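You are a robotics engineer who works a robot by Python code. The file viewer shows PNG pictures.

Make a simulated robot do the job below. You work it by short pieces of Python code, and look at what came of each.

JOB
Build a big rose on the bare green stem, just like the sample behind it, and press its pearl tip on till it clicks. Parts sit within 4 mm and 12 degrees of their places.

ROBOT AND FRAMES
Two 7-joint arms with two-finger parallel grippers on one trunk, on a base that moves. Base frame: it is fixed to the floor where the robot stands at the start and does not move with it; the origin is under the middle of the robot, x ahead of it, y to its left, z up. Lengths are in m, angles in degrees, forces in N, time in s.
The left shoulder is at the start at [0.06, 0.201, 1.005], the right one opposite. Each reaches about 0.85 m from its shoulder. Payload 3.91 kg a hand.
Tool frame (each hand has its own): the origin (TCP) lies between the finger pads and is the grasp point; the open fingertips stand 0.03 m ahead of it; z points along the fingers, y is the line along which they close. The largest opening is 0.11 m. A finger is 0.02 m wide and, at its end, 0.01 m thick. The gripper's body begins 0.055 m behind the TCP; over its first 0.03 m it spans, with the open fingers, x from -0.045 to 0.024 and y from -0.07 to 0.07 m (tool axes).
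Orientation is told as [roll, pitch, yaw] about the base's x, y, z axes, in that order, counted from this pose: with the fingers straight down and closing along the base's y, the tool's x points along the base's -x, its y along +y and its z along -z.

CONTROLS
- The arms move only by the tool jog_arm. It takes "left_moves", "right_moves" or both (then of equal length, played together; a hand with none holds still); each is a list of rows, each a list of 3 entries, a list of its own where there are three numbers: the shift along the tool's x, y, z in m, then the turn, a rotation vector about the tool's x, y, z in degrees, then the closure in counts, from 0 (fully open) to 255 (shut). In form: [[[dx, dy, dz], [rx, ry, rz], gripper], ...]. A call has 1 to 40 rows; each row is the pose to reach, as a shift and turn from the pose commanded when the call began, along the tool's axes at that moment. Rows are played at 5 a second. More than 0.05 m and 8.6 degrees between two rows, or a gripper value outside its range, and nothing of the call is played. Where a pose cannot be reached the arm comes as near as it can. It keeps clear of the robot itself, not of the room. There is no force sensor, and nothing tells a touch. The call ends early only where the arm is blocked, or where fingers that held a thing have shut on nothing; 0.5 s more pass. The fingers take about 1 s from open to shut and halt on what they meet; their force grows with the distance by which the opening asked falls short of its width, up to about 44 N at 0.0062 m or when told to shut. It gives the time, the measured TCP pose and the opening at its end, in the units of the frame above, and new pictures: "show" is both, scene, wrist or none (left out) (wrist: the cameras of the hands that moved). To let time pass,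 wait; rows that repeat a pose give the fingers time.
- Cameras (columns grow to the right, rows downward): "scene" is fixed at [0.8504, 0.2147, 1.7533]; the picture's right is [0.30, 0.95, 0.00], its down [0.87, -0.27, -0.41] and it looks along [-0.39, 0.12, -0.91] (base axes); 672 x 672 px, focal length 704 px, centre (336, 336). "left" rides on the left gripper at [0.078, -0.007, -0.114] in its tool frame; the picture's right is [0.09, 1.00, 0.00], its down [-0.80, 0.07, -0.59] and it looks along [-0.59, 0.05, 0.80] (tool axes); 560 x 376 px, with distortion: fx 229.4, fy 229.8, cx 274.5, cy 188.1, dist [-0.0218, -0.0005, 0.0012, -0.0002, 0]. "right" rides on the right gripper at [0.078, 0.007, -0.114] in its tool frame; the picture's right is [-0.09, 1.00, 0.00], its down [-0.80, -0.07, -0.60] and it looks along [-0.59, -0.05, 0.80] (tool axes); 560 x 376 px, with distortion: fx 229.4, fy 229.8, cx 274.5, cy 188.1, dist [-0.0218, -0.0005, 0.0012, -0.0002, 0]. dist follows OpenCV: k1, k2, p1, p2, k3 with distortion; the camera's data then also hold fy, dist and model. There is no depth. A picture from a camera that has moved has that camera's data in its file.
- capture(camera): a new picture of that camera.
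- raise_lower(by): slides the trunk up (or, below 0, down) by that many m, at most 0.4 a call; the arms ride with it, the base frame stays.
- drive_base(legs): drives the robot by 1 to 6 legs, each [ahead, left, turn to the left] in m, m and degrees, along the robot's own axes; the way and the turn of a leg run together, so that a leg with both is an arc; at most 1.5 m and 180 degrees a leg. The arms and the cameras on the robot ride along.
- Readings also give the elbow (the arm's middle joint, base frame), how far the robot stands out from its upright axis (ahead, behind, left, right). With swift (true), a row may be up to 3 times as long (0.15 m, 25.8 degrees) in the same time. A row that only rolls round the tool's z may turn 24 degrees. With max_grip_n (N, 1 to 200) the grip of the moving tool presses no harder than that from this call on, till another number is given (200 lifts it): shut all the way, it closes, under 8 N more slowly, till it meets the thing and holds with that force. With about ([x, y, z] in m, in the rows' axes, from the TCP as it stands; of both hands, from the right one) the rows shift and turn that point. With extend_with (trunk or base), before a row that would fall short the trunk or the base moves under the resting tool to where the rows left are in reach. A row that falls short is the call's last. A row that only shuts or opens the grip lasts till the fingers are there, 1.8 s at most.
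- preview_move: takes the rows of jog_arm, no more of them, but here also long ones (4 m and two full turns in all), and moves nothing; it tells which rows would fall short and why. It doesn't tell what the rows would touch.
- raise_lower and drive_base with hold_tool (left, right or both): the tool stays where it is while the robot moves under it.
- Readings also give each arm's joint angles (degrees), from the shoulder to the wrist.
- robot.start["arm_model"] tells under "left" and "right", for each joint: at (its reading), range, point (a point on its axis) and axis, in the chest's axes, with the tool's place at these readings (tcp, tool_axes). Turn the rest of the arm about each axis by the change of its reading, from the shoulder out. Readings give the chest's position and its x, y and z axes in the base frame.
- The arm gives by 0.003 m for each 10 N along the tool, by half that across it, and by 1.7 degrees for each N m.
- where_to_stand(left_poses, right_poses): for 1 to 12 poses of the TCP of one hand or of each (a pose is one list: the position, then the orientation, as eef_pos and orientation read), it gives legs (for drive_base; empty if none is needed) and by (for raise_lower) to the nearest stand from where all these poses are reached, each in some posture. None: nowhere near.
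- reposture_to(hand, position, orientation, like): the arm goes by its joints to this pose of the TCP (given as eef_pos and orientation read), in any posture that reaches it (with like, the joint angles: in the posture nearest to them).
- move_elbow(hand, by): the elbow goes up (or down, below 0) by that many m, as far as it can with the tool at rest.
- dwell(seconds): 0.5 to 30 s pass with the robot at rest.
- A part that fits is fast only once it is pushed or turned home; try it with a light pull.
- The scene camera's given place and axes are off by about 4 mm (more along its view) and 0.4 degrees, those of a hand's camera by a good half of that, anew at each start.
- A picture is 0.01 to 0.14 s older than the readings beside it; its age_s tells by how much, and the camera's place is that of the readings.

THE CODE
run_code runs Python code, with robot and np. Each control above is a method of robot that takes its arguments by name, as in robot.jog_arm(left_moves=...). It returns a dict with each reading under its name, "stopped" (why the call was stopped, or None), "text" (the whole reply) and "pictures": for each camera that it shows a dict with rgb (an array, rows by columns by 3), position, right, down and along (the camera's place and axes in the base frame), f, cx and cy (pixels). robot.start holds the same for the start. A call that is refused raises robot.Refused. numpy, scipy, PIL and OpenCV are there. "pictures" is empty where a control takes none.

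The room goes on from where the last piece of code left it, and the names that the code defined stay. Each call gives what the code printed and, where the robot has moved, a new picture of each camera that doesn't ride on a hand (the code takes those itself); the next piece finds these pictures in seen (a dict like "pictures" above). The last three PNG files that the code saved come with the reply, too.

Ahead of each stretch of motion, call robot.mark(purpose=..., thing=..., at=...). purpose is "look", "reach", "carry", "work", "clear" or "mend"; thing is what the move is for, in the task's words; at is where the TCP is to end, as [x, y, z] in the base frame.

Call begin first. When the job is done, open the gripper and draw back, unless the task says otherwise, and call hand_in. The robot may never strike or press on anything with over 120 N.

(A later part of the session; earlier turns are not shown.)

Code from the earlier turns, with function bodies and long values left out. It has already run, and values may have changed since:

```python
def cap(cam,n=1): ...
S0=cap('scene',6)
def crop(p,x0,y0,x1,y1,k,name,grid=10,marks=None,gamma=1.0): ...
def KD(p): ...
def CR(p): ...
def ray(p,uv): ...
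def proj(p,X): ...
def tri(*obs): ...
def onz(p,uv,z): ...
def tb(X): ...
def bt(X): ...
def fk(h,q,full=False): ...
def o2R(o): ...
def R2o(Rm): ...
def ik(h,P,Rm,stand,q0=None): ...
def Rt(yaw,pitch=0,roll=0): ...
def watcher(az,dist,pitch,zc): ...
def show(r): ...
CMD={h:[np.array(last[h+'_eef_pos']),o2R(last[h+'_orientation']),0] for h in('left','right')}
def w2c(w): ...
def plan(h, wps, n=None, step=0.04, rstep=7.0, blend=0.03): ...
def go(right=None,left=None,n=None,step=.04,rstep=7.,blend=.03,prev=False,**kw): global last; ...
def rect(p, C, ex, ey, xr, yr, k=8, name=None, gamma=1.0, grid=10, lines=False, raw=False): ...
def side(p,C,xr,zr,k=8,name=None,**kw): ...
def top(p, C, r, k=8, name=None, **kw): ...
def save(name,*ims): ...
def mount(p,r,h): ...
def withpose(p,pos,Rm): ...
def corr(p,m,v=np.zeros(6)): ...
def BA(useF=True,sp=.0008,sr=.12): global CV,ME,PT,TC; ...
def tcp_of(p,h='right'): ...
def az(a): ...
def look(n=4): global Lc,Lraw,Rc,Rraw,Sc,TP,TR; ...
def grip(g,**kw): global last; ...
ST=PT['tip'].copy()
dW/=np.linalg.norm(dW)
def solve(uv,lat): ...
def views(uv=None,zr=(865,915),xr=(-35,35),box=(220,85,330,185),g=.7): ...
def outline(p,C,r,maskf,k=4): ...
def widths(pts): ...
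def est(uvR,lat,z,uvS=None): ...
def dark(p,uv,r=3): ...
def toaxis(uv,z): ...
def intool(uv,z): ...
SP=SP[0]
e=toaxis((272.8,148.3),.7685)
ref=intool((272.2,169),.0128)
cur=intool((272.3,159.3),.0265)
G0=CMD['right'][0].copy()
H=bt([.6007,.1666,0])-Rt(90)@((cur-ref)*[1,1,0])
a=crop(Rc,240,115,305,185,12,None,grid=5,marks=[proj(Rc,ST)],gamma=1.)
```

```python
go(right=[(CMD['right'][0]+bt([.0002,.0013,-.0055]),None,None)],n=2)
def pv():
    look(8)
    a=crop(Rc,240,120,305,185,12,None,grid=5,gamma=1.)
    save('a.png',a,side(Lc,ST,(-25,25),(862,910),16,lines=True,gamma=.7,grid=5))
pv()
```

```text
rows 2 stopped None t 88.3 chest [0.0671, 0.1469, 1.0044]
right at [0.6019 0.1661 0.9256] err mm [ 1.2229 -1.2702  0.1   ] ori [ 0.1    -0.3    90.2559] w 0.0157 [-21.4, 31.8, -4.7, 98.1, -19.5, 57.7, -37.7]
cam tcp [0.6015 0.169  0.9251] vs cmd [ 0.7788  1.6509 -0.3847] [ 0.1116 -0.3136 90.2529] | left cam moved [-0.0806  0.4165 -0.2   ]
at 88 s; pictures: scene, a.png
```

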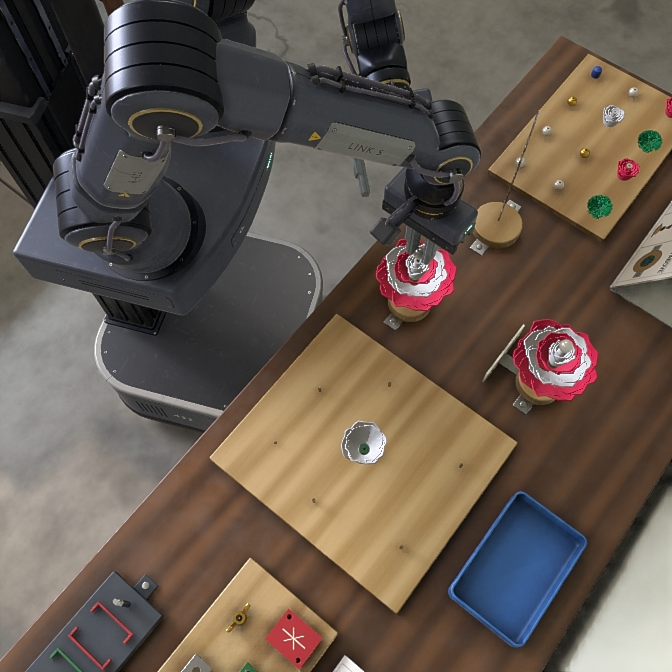

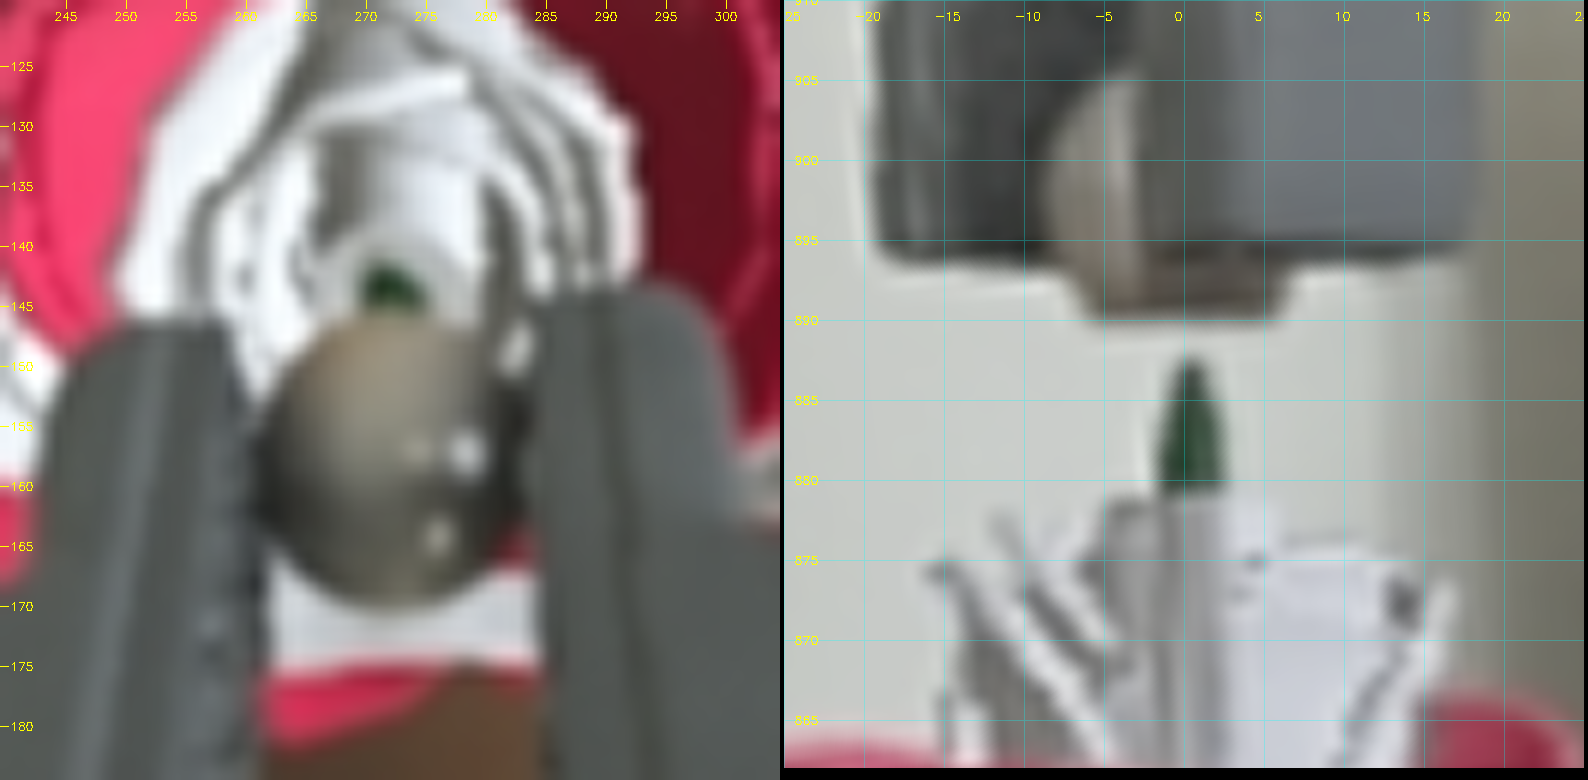

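```python
P=CMD['right'][0]+bt([0,-.0005,0])
robot.mark(purpose='work',thing='press the pearl tip on till it clicks',at=[P[0],P[1],.914])
go(right=[(P-[0,0,.002],None,None),(P-[0,0,.0105],None,None)],n=4,blend=0)
pv();R25=Rraw;L25=Lraw
```

```text
rows 4 stopped None t 89.4 chest [0.0672, 0.1469, 1.0044]
right at [0.6019 0.1662 0.916 ] err mm [ 1.196  -0.6313  1.    ] ori [-0.1    -0.4    90.2559] w 0.0157 [-21.2, 32.5, -4.9, 98.8, -19.9, 56.0, -37.5]
cam tcp [0.6015 0.167  0.9165] vs cmd [0.8119 0.1484 1.5263] [-0.1164 -0.2284 90.1878] | left cam moved [-0.0246  0.4994 -0.4   ]
at 89 s; pictures: scene, a.png
```

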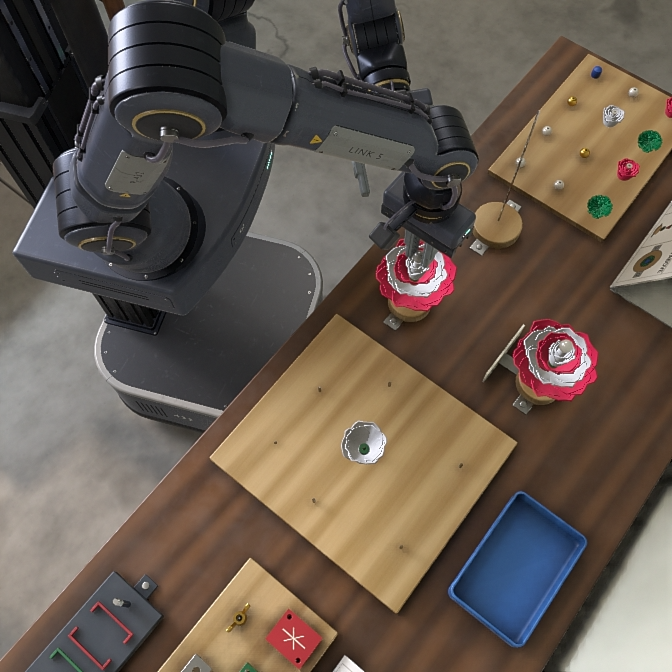

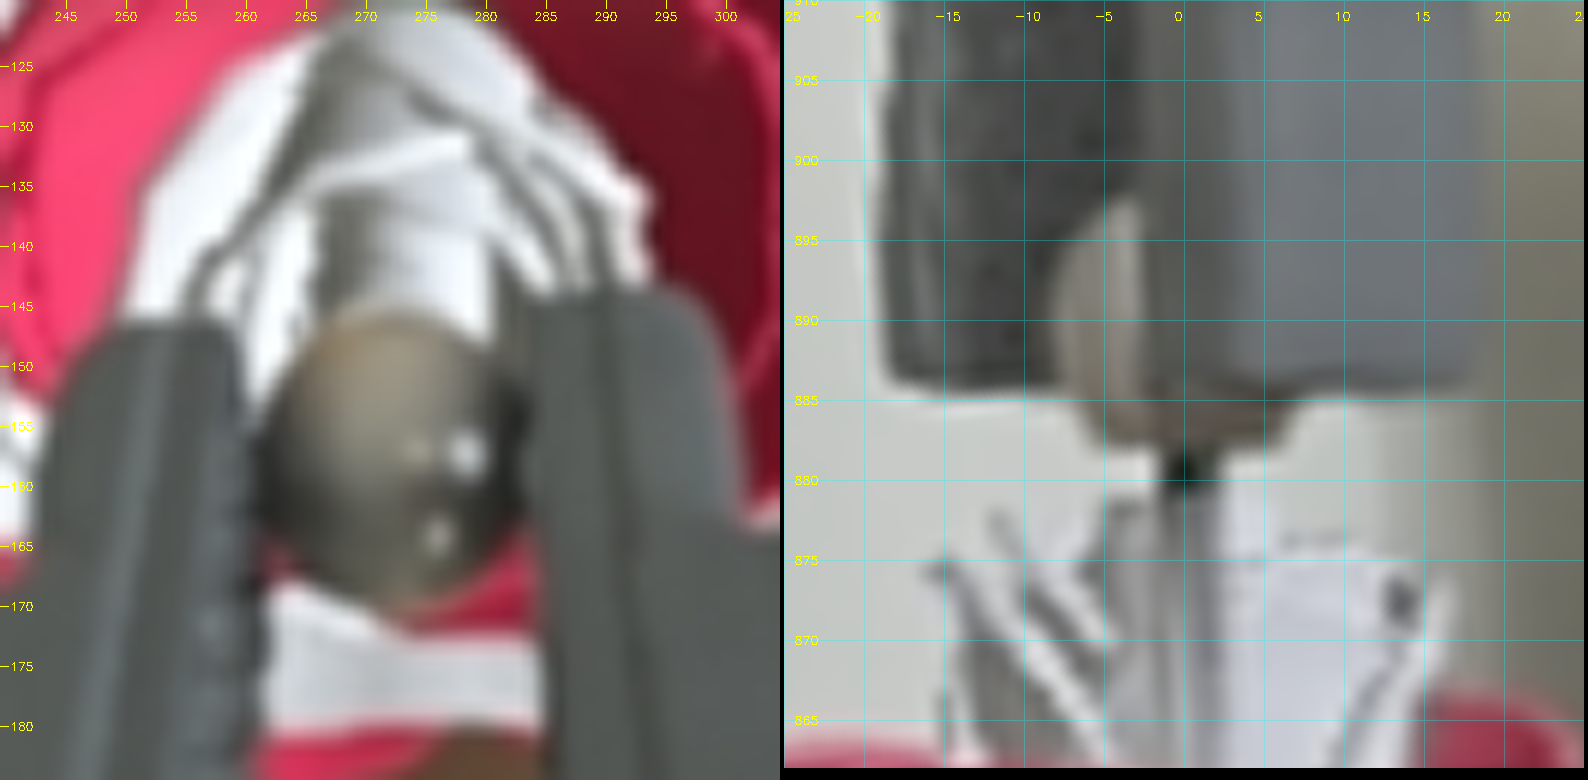

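```python
go(right=[(CMD['right'][0]-[0,0,.005],None,None)],n=3)
pv();R26=Rraw;L26=Lraw
save('b.png',side(Lc,SP,(-25,25),(862,910),16,lines=True,gamma=.9,grid=5))
```

```text
rows 3 stopped None t 90.2 chest [0.0667, 0.1465, 1.0046]
right at [0.6023 0.1668 0.9139] err mm [ 1.5879 -0.0513  3.9   ] ori [-0.1    -0.3    90.1559] w 0.0157 [-21.0, 32.7, -4.9, 98.9, -19.9, 55.6, -37.6]
cam tcp [0.6012 0.1672 0.914 ] vs cmd [0.4516 0.3833 4.0092] [-0.1684 -0.4297 90.1804] | left cam moved [-0.8846  0.477   2.5   ]
at 90 s; pictures: scene, a.png, b.png
```

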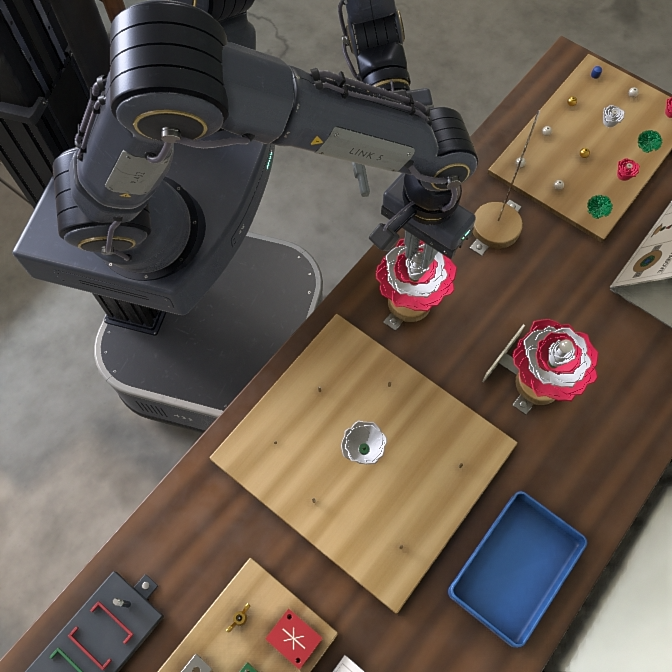

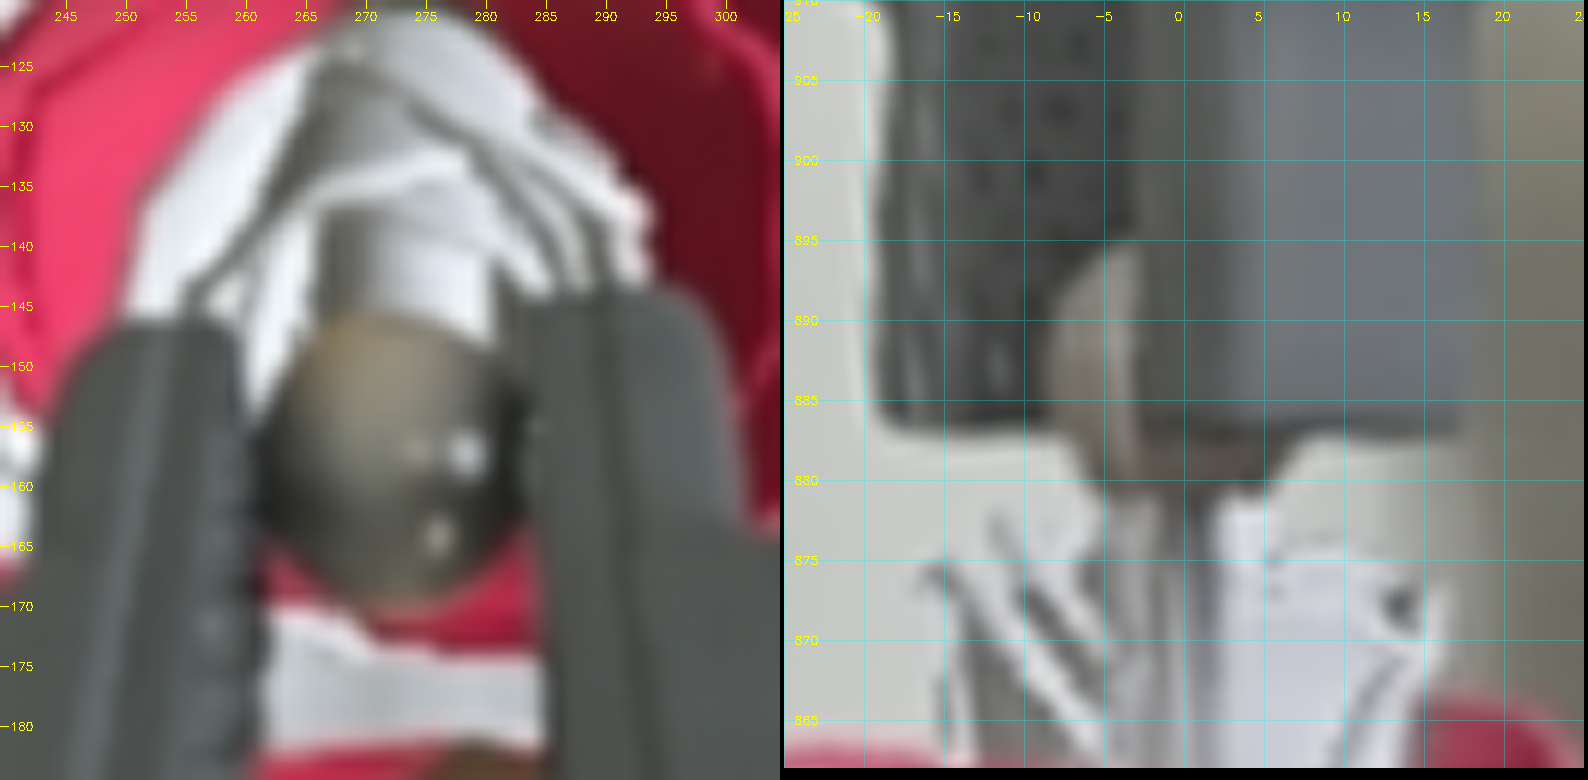

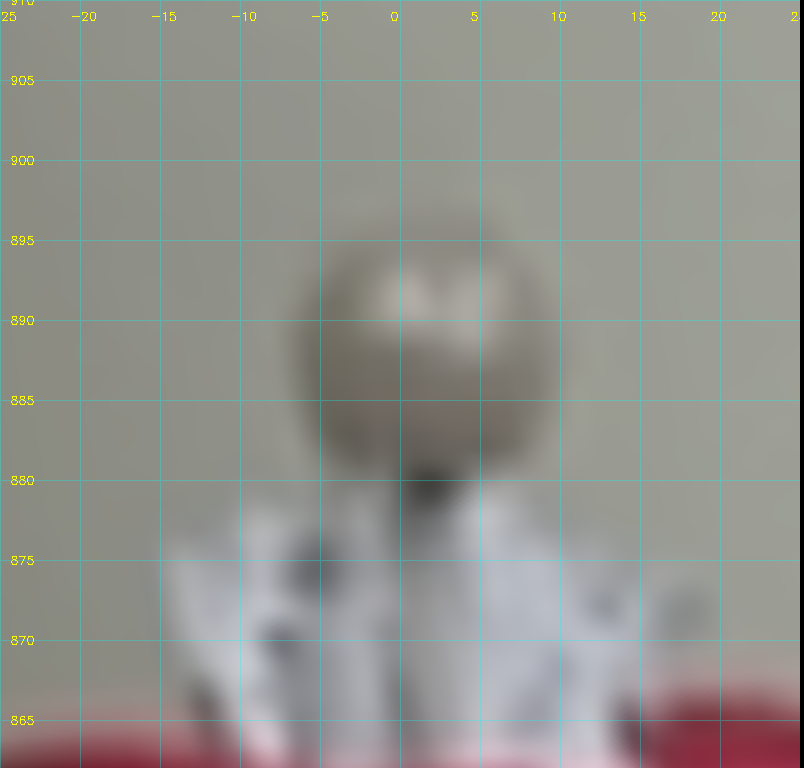

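```python
P=CMD['right'][0].copy();P[2]=.9177
robot.mark(purpose='work',thing='light pull to check the pearl tip',at=P.tolist())
go(right=[(P,None,None)],n=3)
pv();R27=Rraw;L27=Lraw
```

```text
rows 3 stopped None t 91.0 chest [0.0677, 0.1479, 1.0031]
right at [0.6023 0.1667 0.914 ] err mm [ 1.6148 -0.1901 -3.7   ] ori [ 0.     -0.3    90.1559] w 0.0157 [-21.0, 32.5, -4.8, 99.0, -19.8, 55.8, -37.6]
cam tcp [0.6012 0.1671 0.9142] vs cmd [ 0.4654  0.2371 -3.49  ] [-0.0511 -0.441  90.1815] | left cam moved [0.112  0.1657 0.9   ]
at 91 s; pictures: scene, a.png
```

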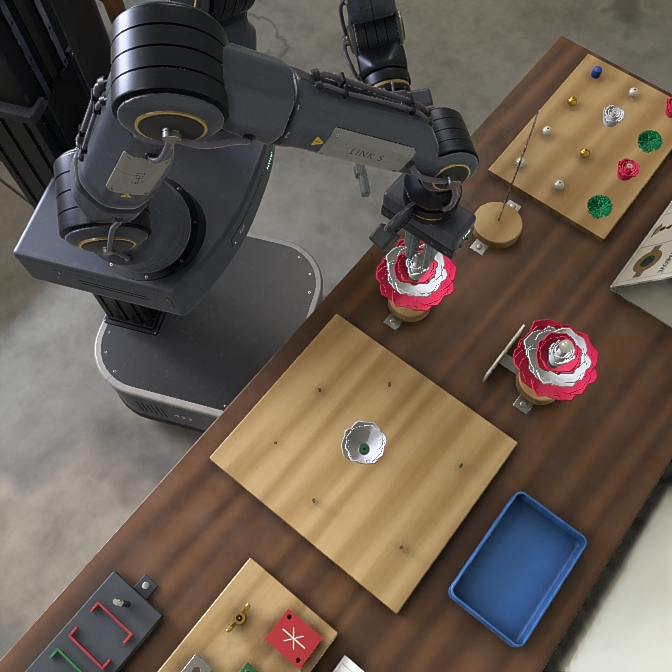

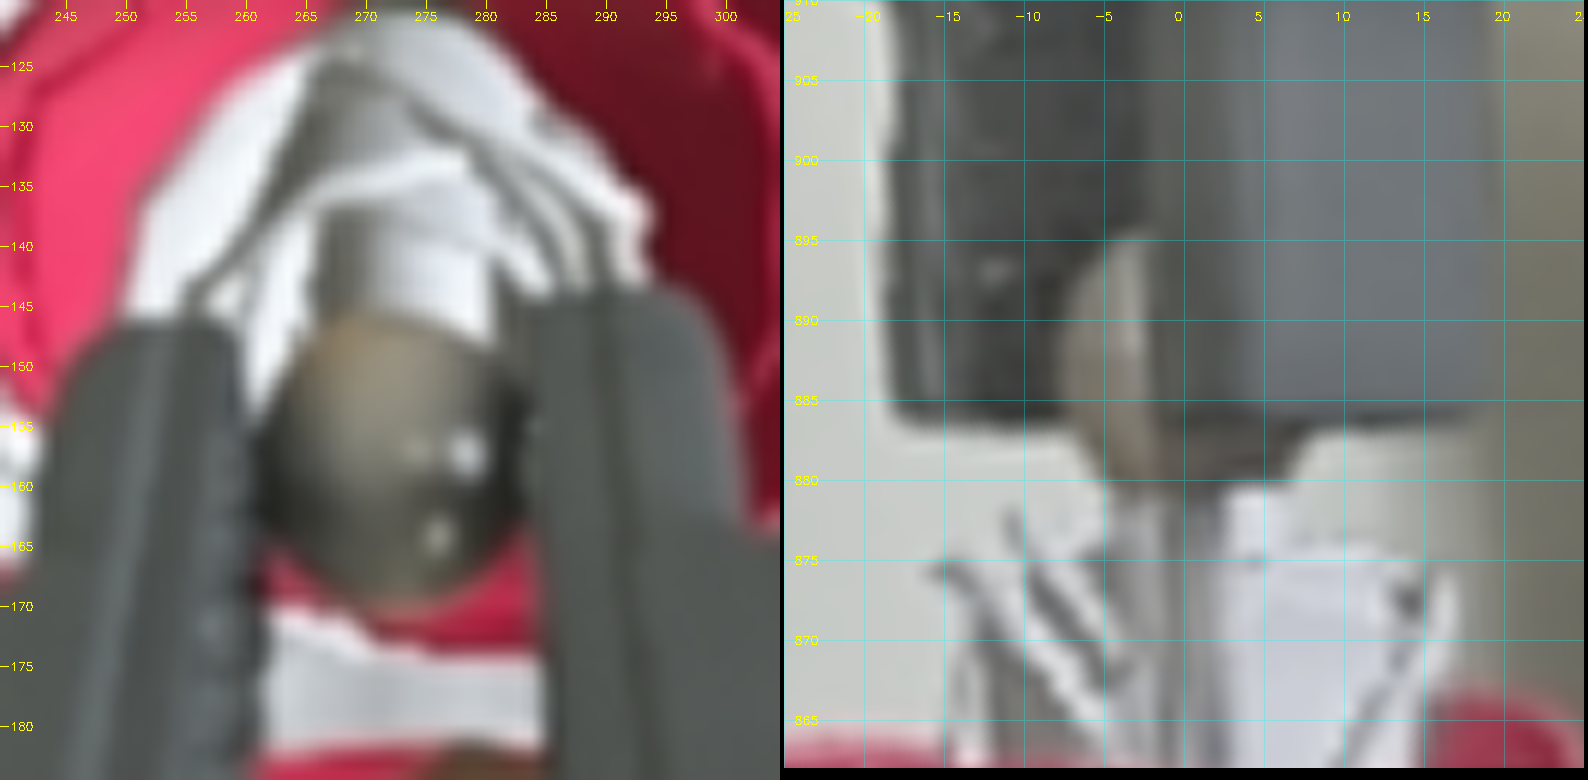

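```python
P=CMD['right'][0].copy();P[2]=.915
E=P+bt([-.07,-.06,.11])
robot.mark(purpose='clear',thing='finished rose',at=E.tolist())
Rm=CMD['right'][1]
last=robot.jog_arm(right_moves=[[(Rm.T@(P-CMD['right'][0])).tolist(),[0,0,0],255]]);CMD['right'][0]=P
grip(170)
go(right=[(P+[0,0,.06],None,60),(E,None,0)],left=[(CMD['left'][0]-.06*dW,None,None)],step=.03,blend=.025)
Lf=cap('left',8);Rf=cap('right',6);Sf=dict(CV['S']);Sf['rgb']=cap('scene',6)['rgb']
Lfc=corr(Lf,ME['left'])
save('a.png',side(Lfc,ST,(-70,70),(780,905),5,lines=True,gamma=.7),side(Lfc,SP,(-70,70),(780,905),5,lines=True,gamma=.7))
save('b.png',top(Sf,[ST[0],ST[1],.85],72,5,lines=True),top(Sf,[SP[0],SP[1],.85],72,5,lines=True))
d=np.abs(Sf['rgb'].astype(int)-S0['rgb']).max(2)
save('c.png',np.dstack([np.clip(d*3,0,255).astype(np.uint8)]*3),crop(Rf,0,0,400,250,2,None,grid=0))
```

```text
grip 0.0369 None [0.6018 0.1651 0.9142] 92.2
rows 7 stopped None t 94.1 chest [0.0666, 0.1466, 1.0043]
right at [0.5314 0.107  1.0246] err mm [ 0.6872  0.2007 -0.4   ] ori [-0.3    -0.1    90.1559] w 0.1094 [-25.8, 10.2, -2.2, 107.0, -18.9, 71.7, -35.8]
left at [0.4629 0.2921 0.9237] err mm [ 0.784  -0.2395 -0.2545] ori [ -0.5    -72.2    -39.3441] w 0.1098 [-18.5, 32.0, -31.1, 137.7, 104.1, 65.1, -169.5]
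at 94 s; pictures: scene, a.png, b.png, c.png
```

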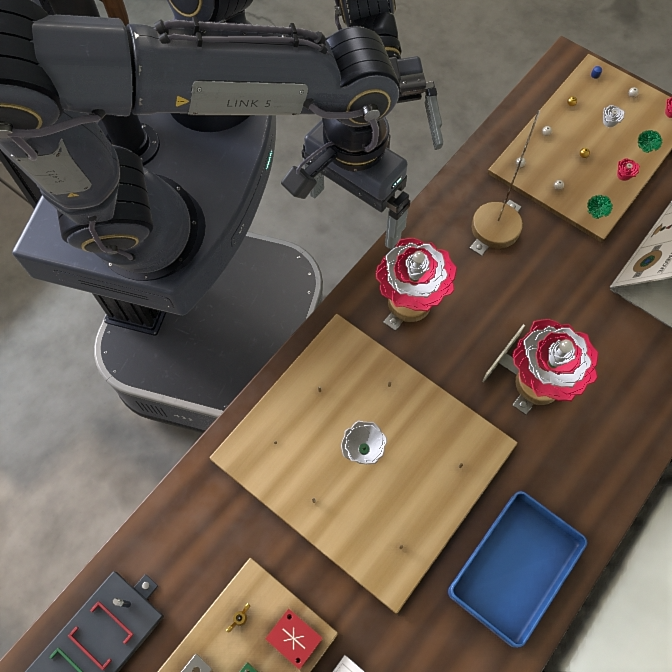

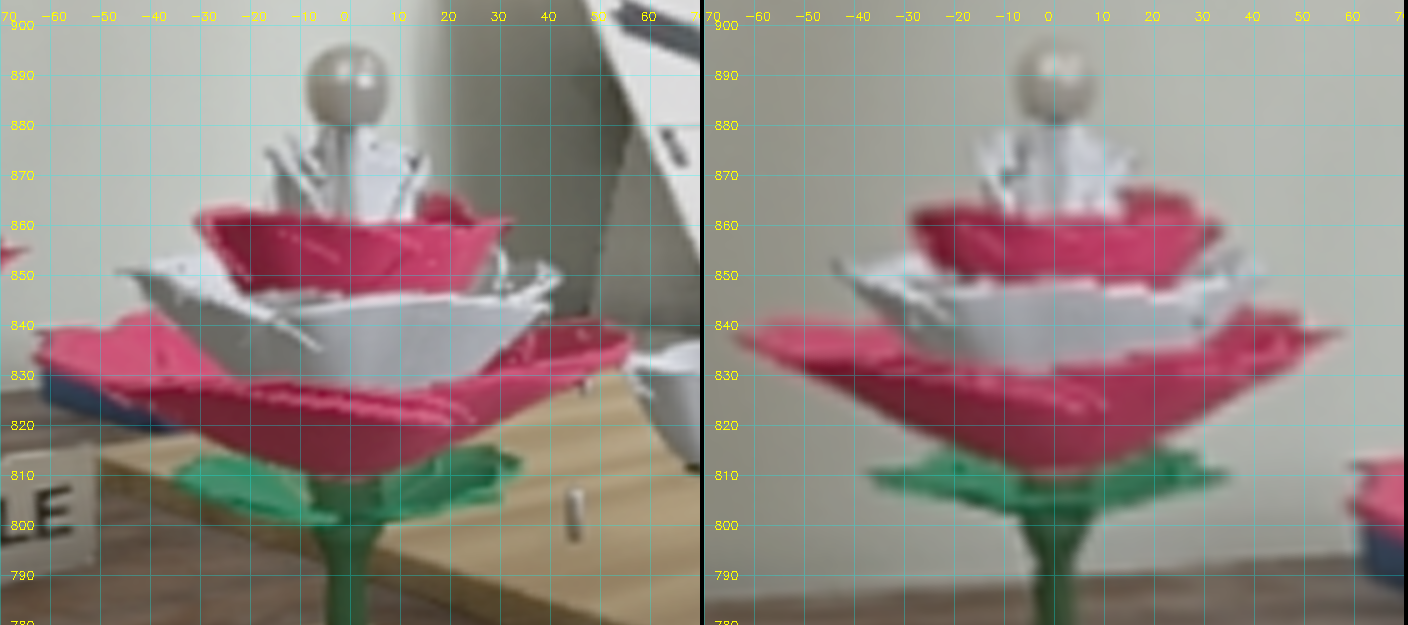

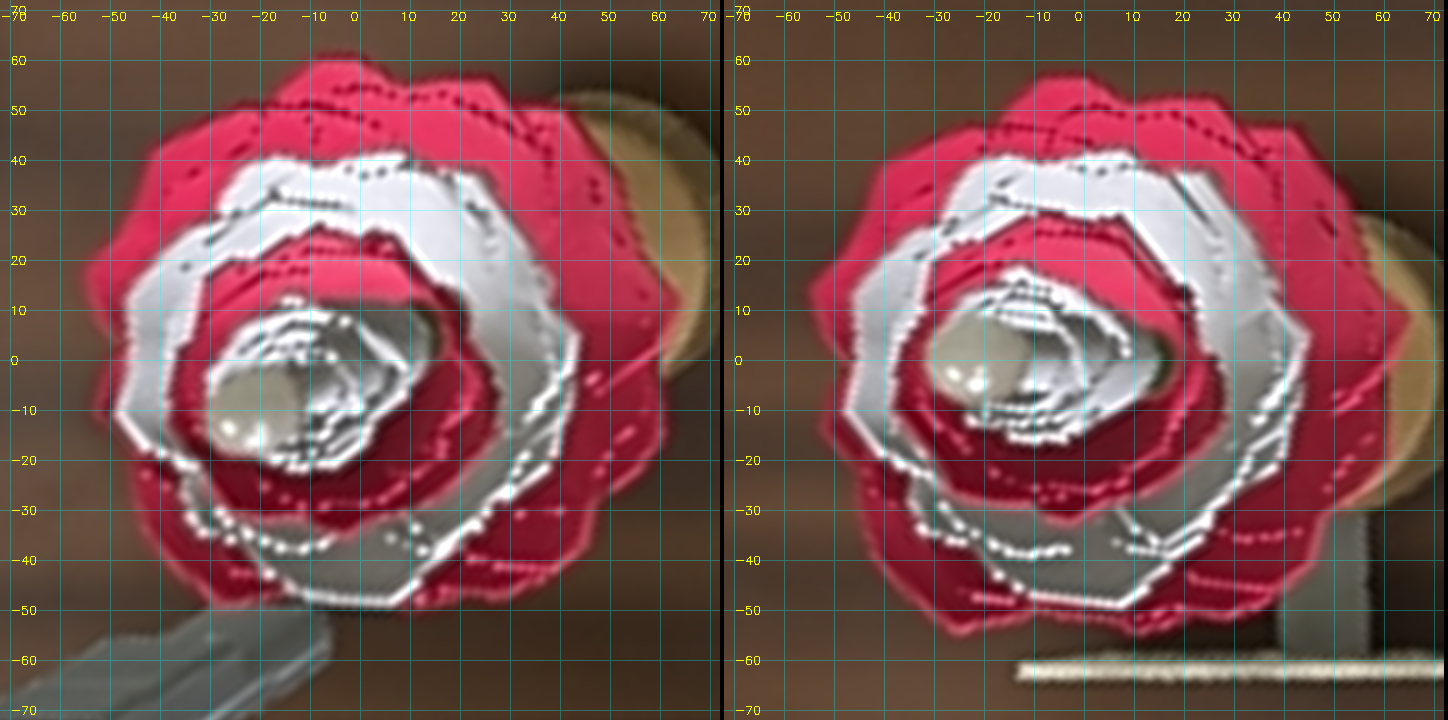

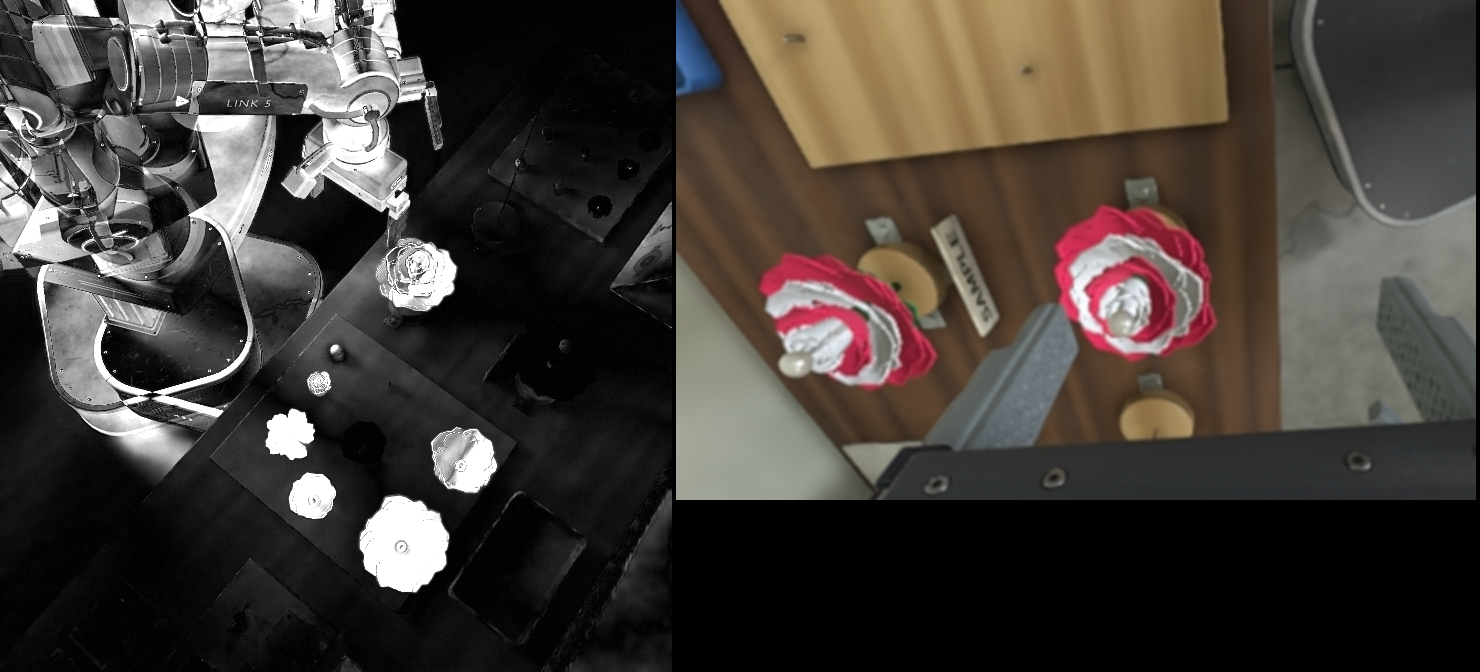

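Request:
hand_in()

```text
Handed in.
```

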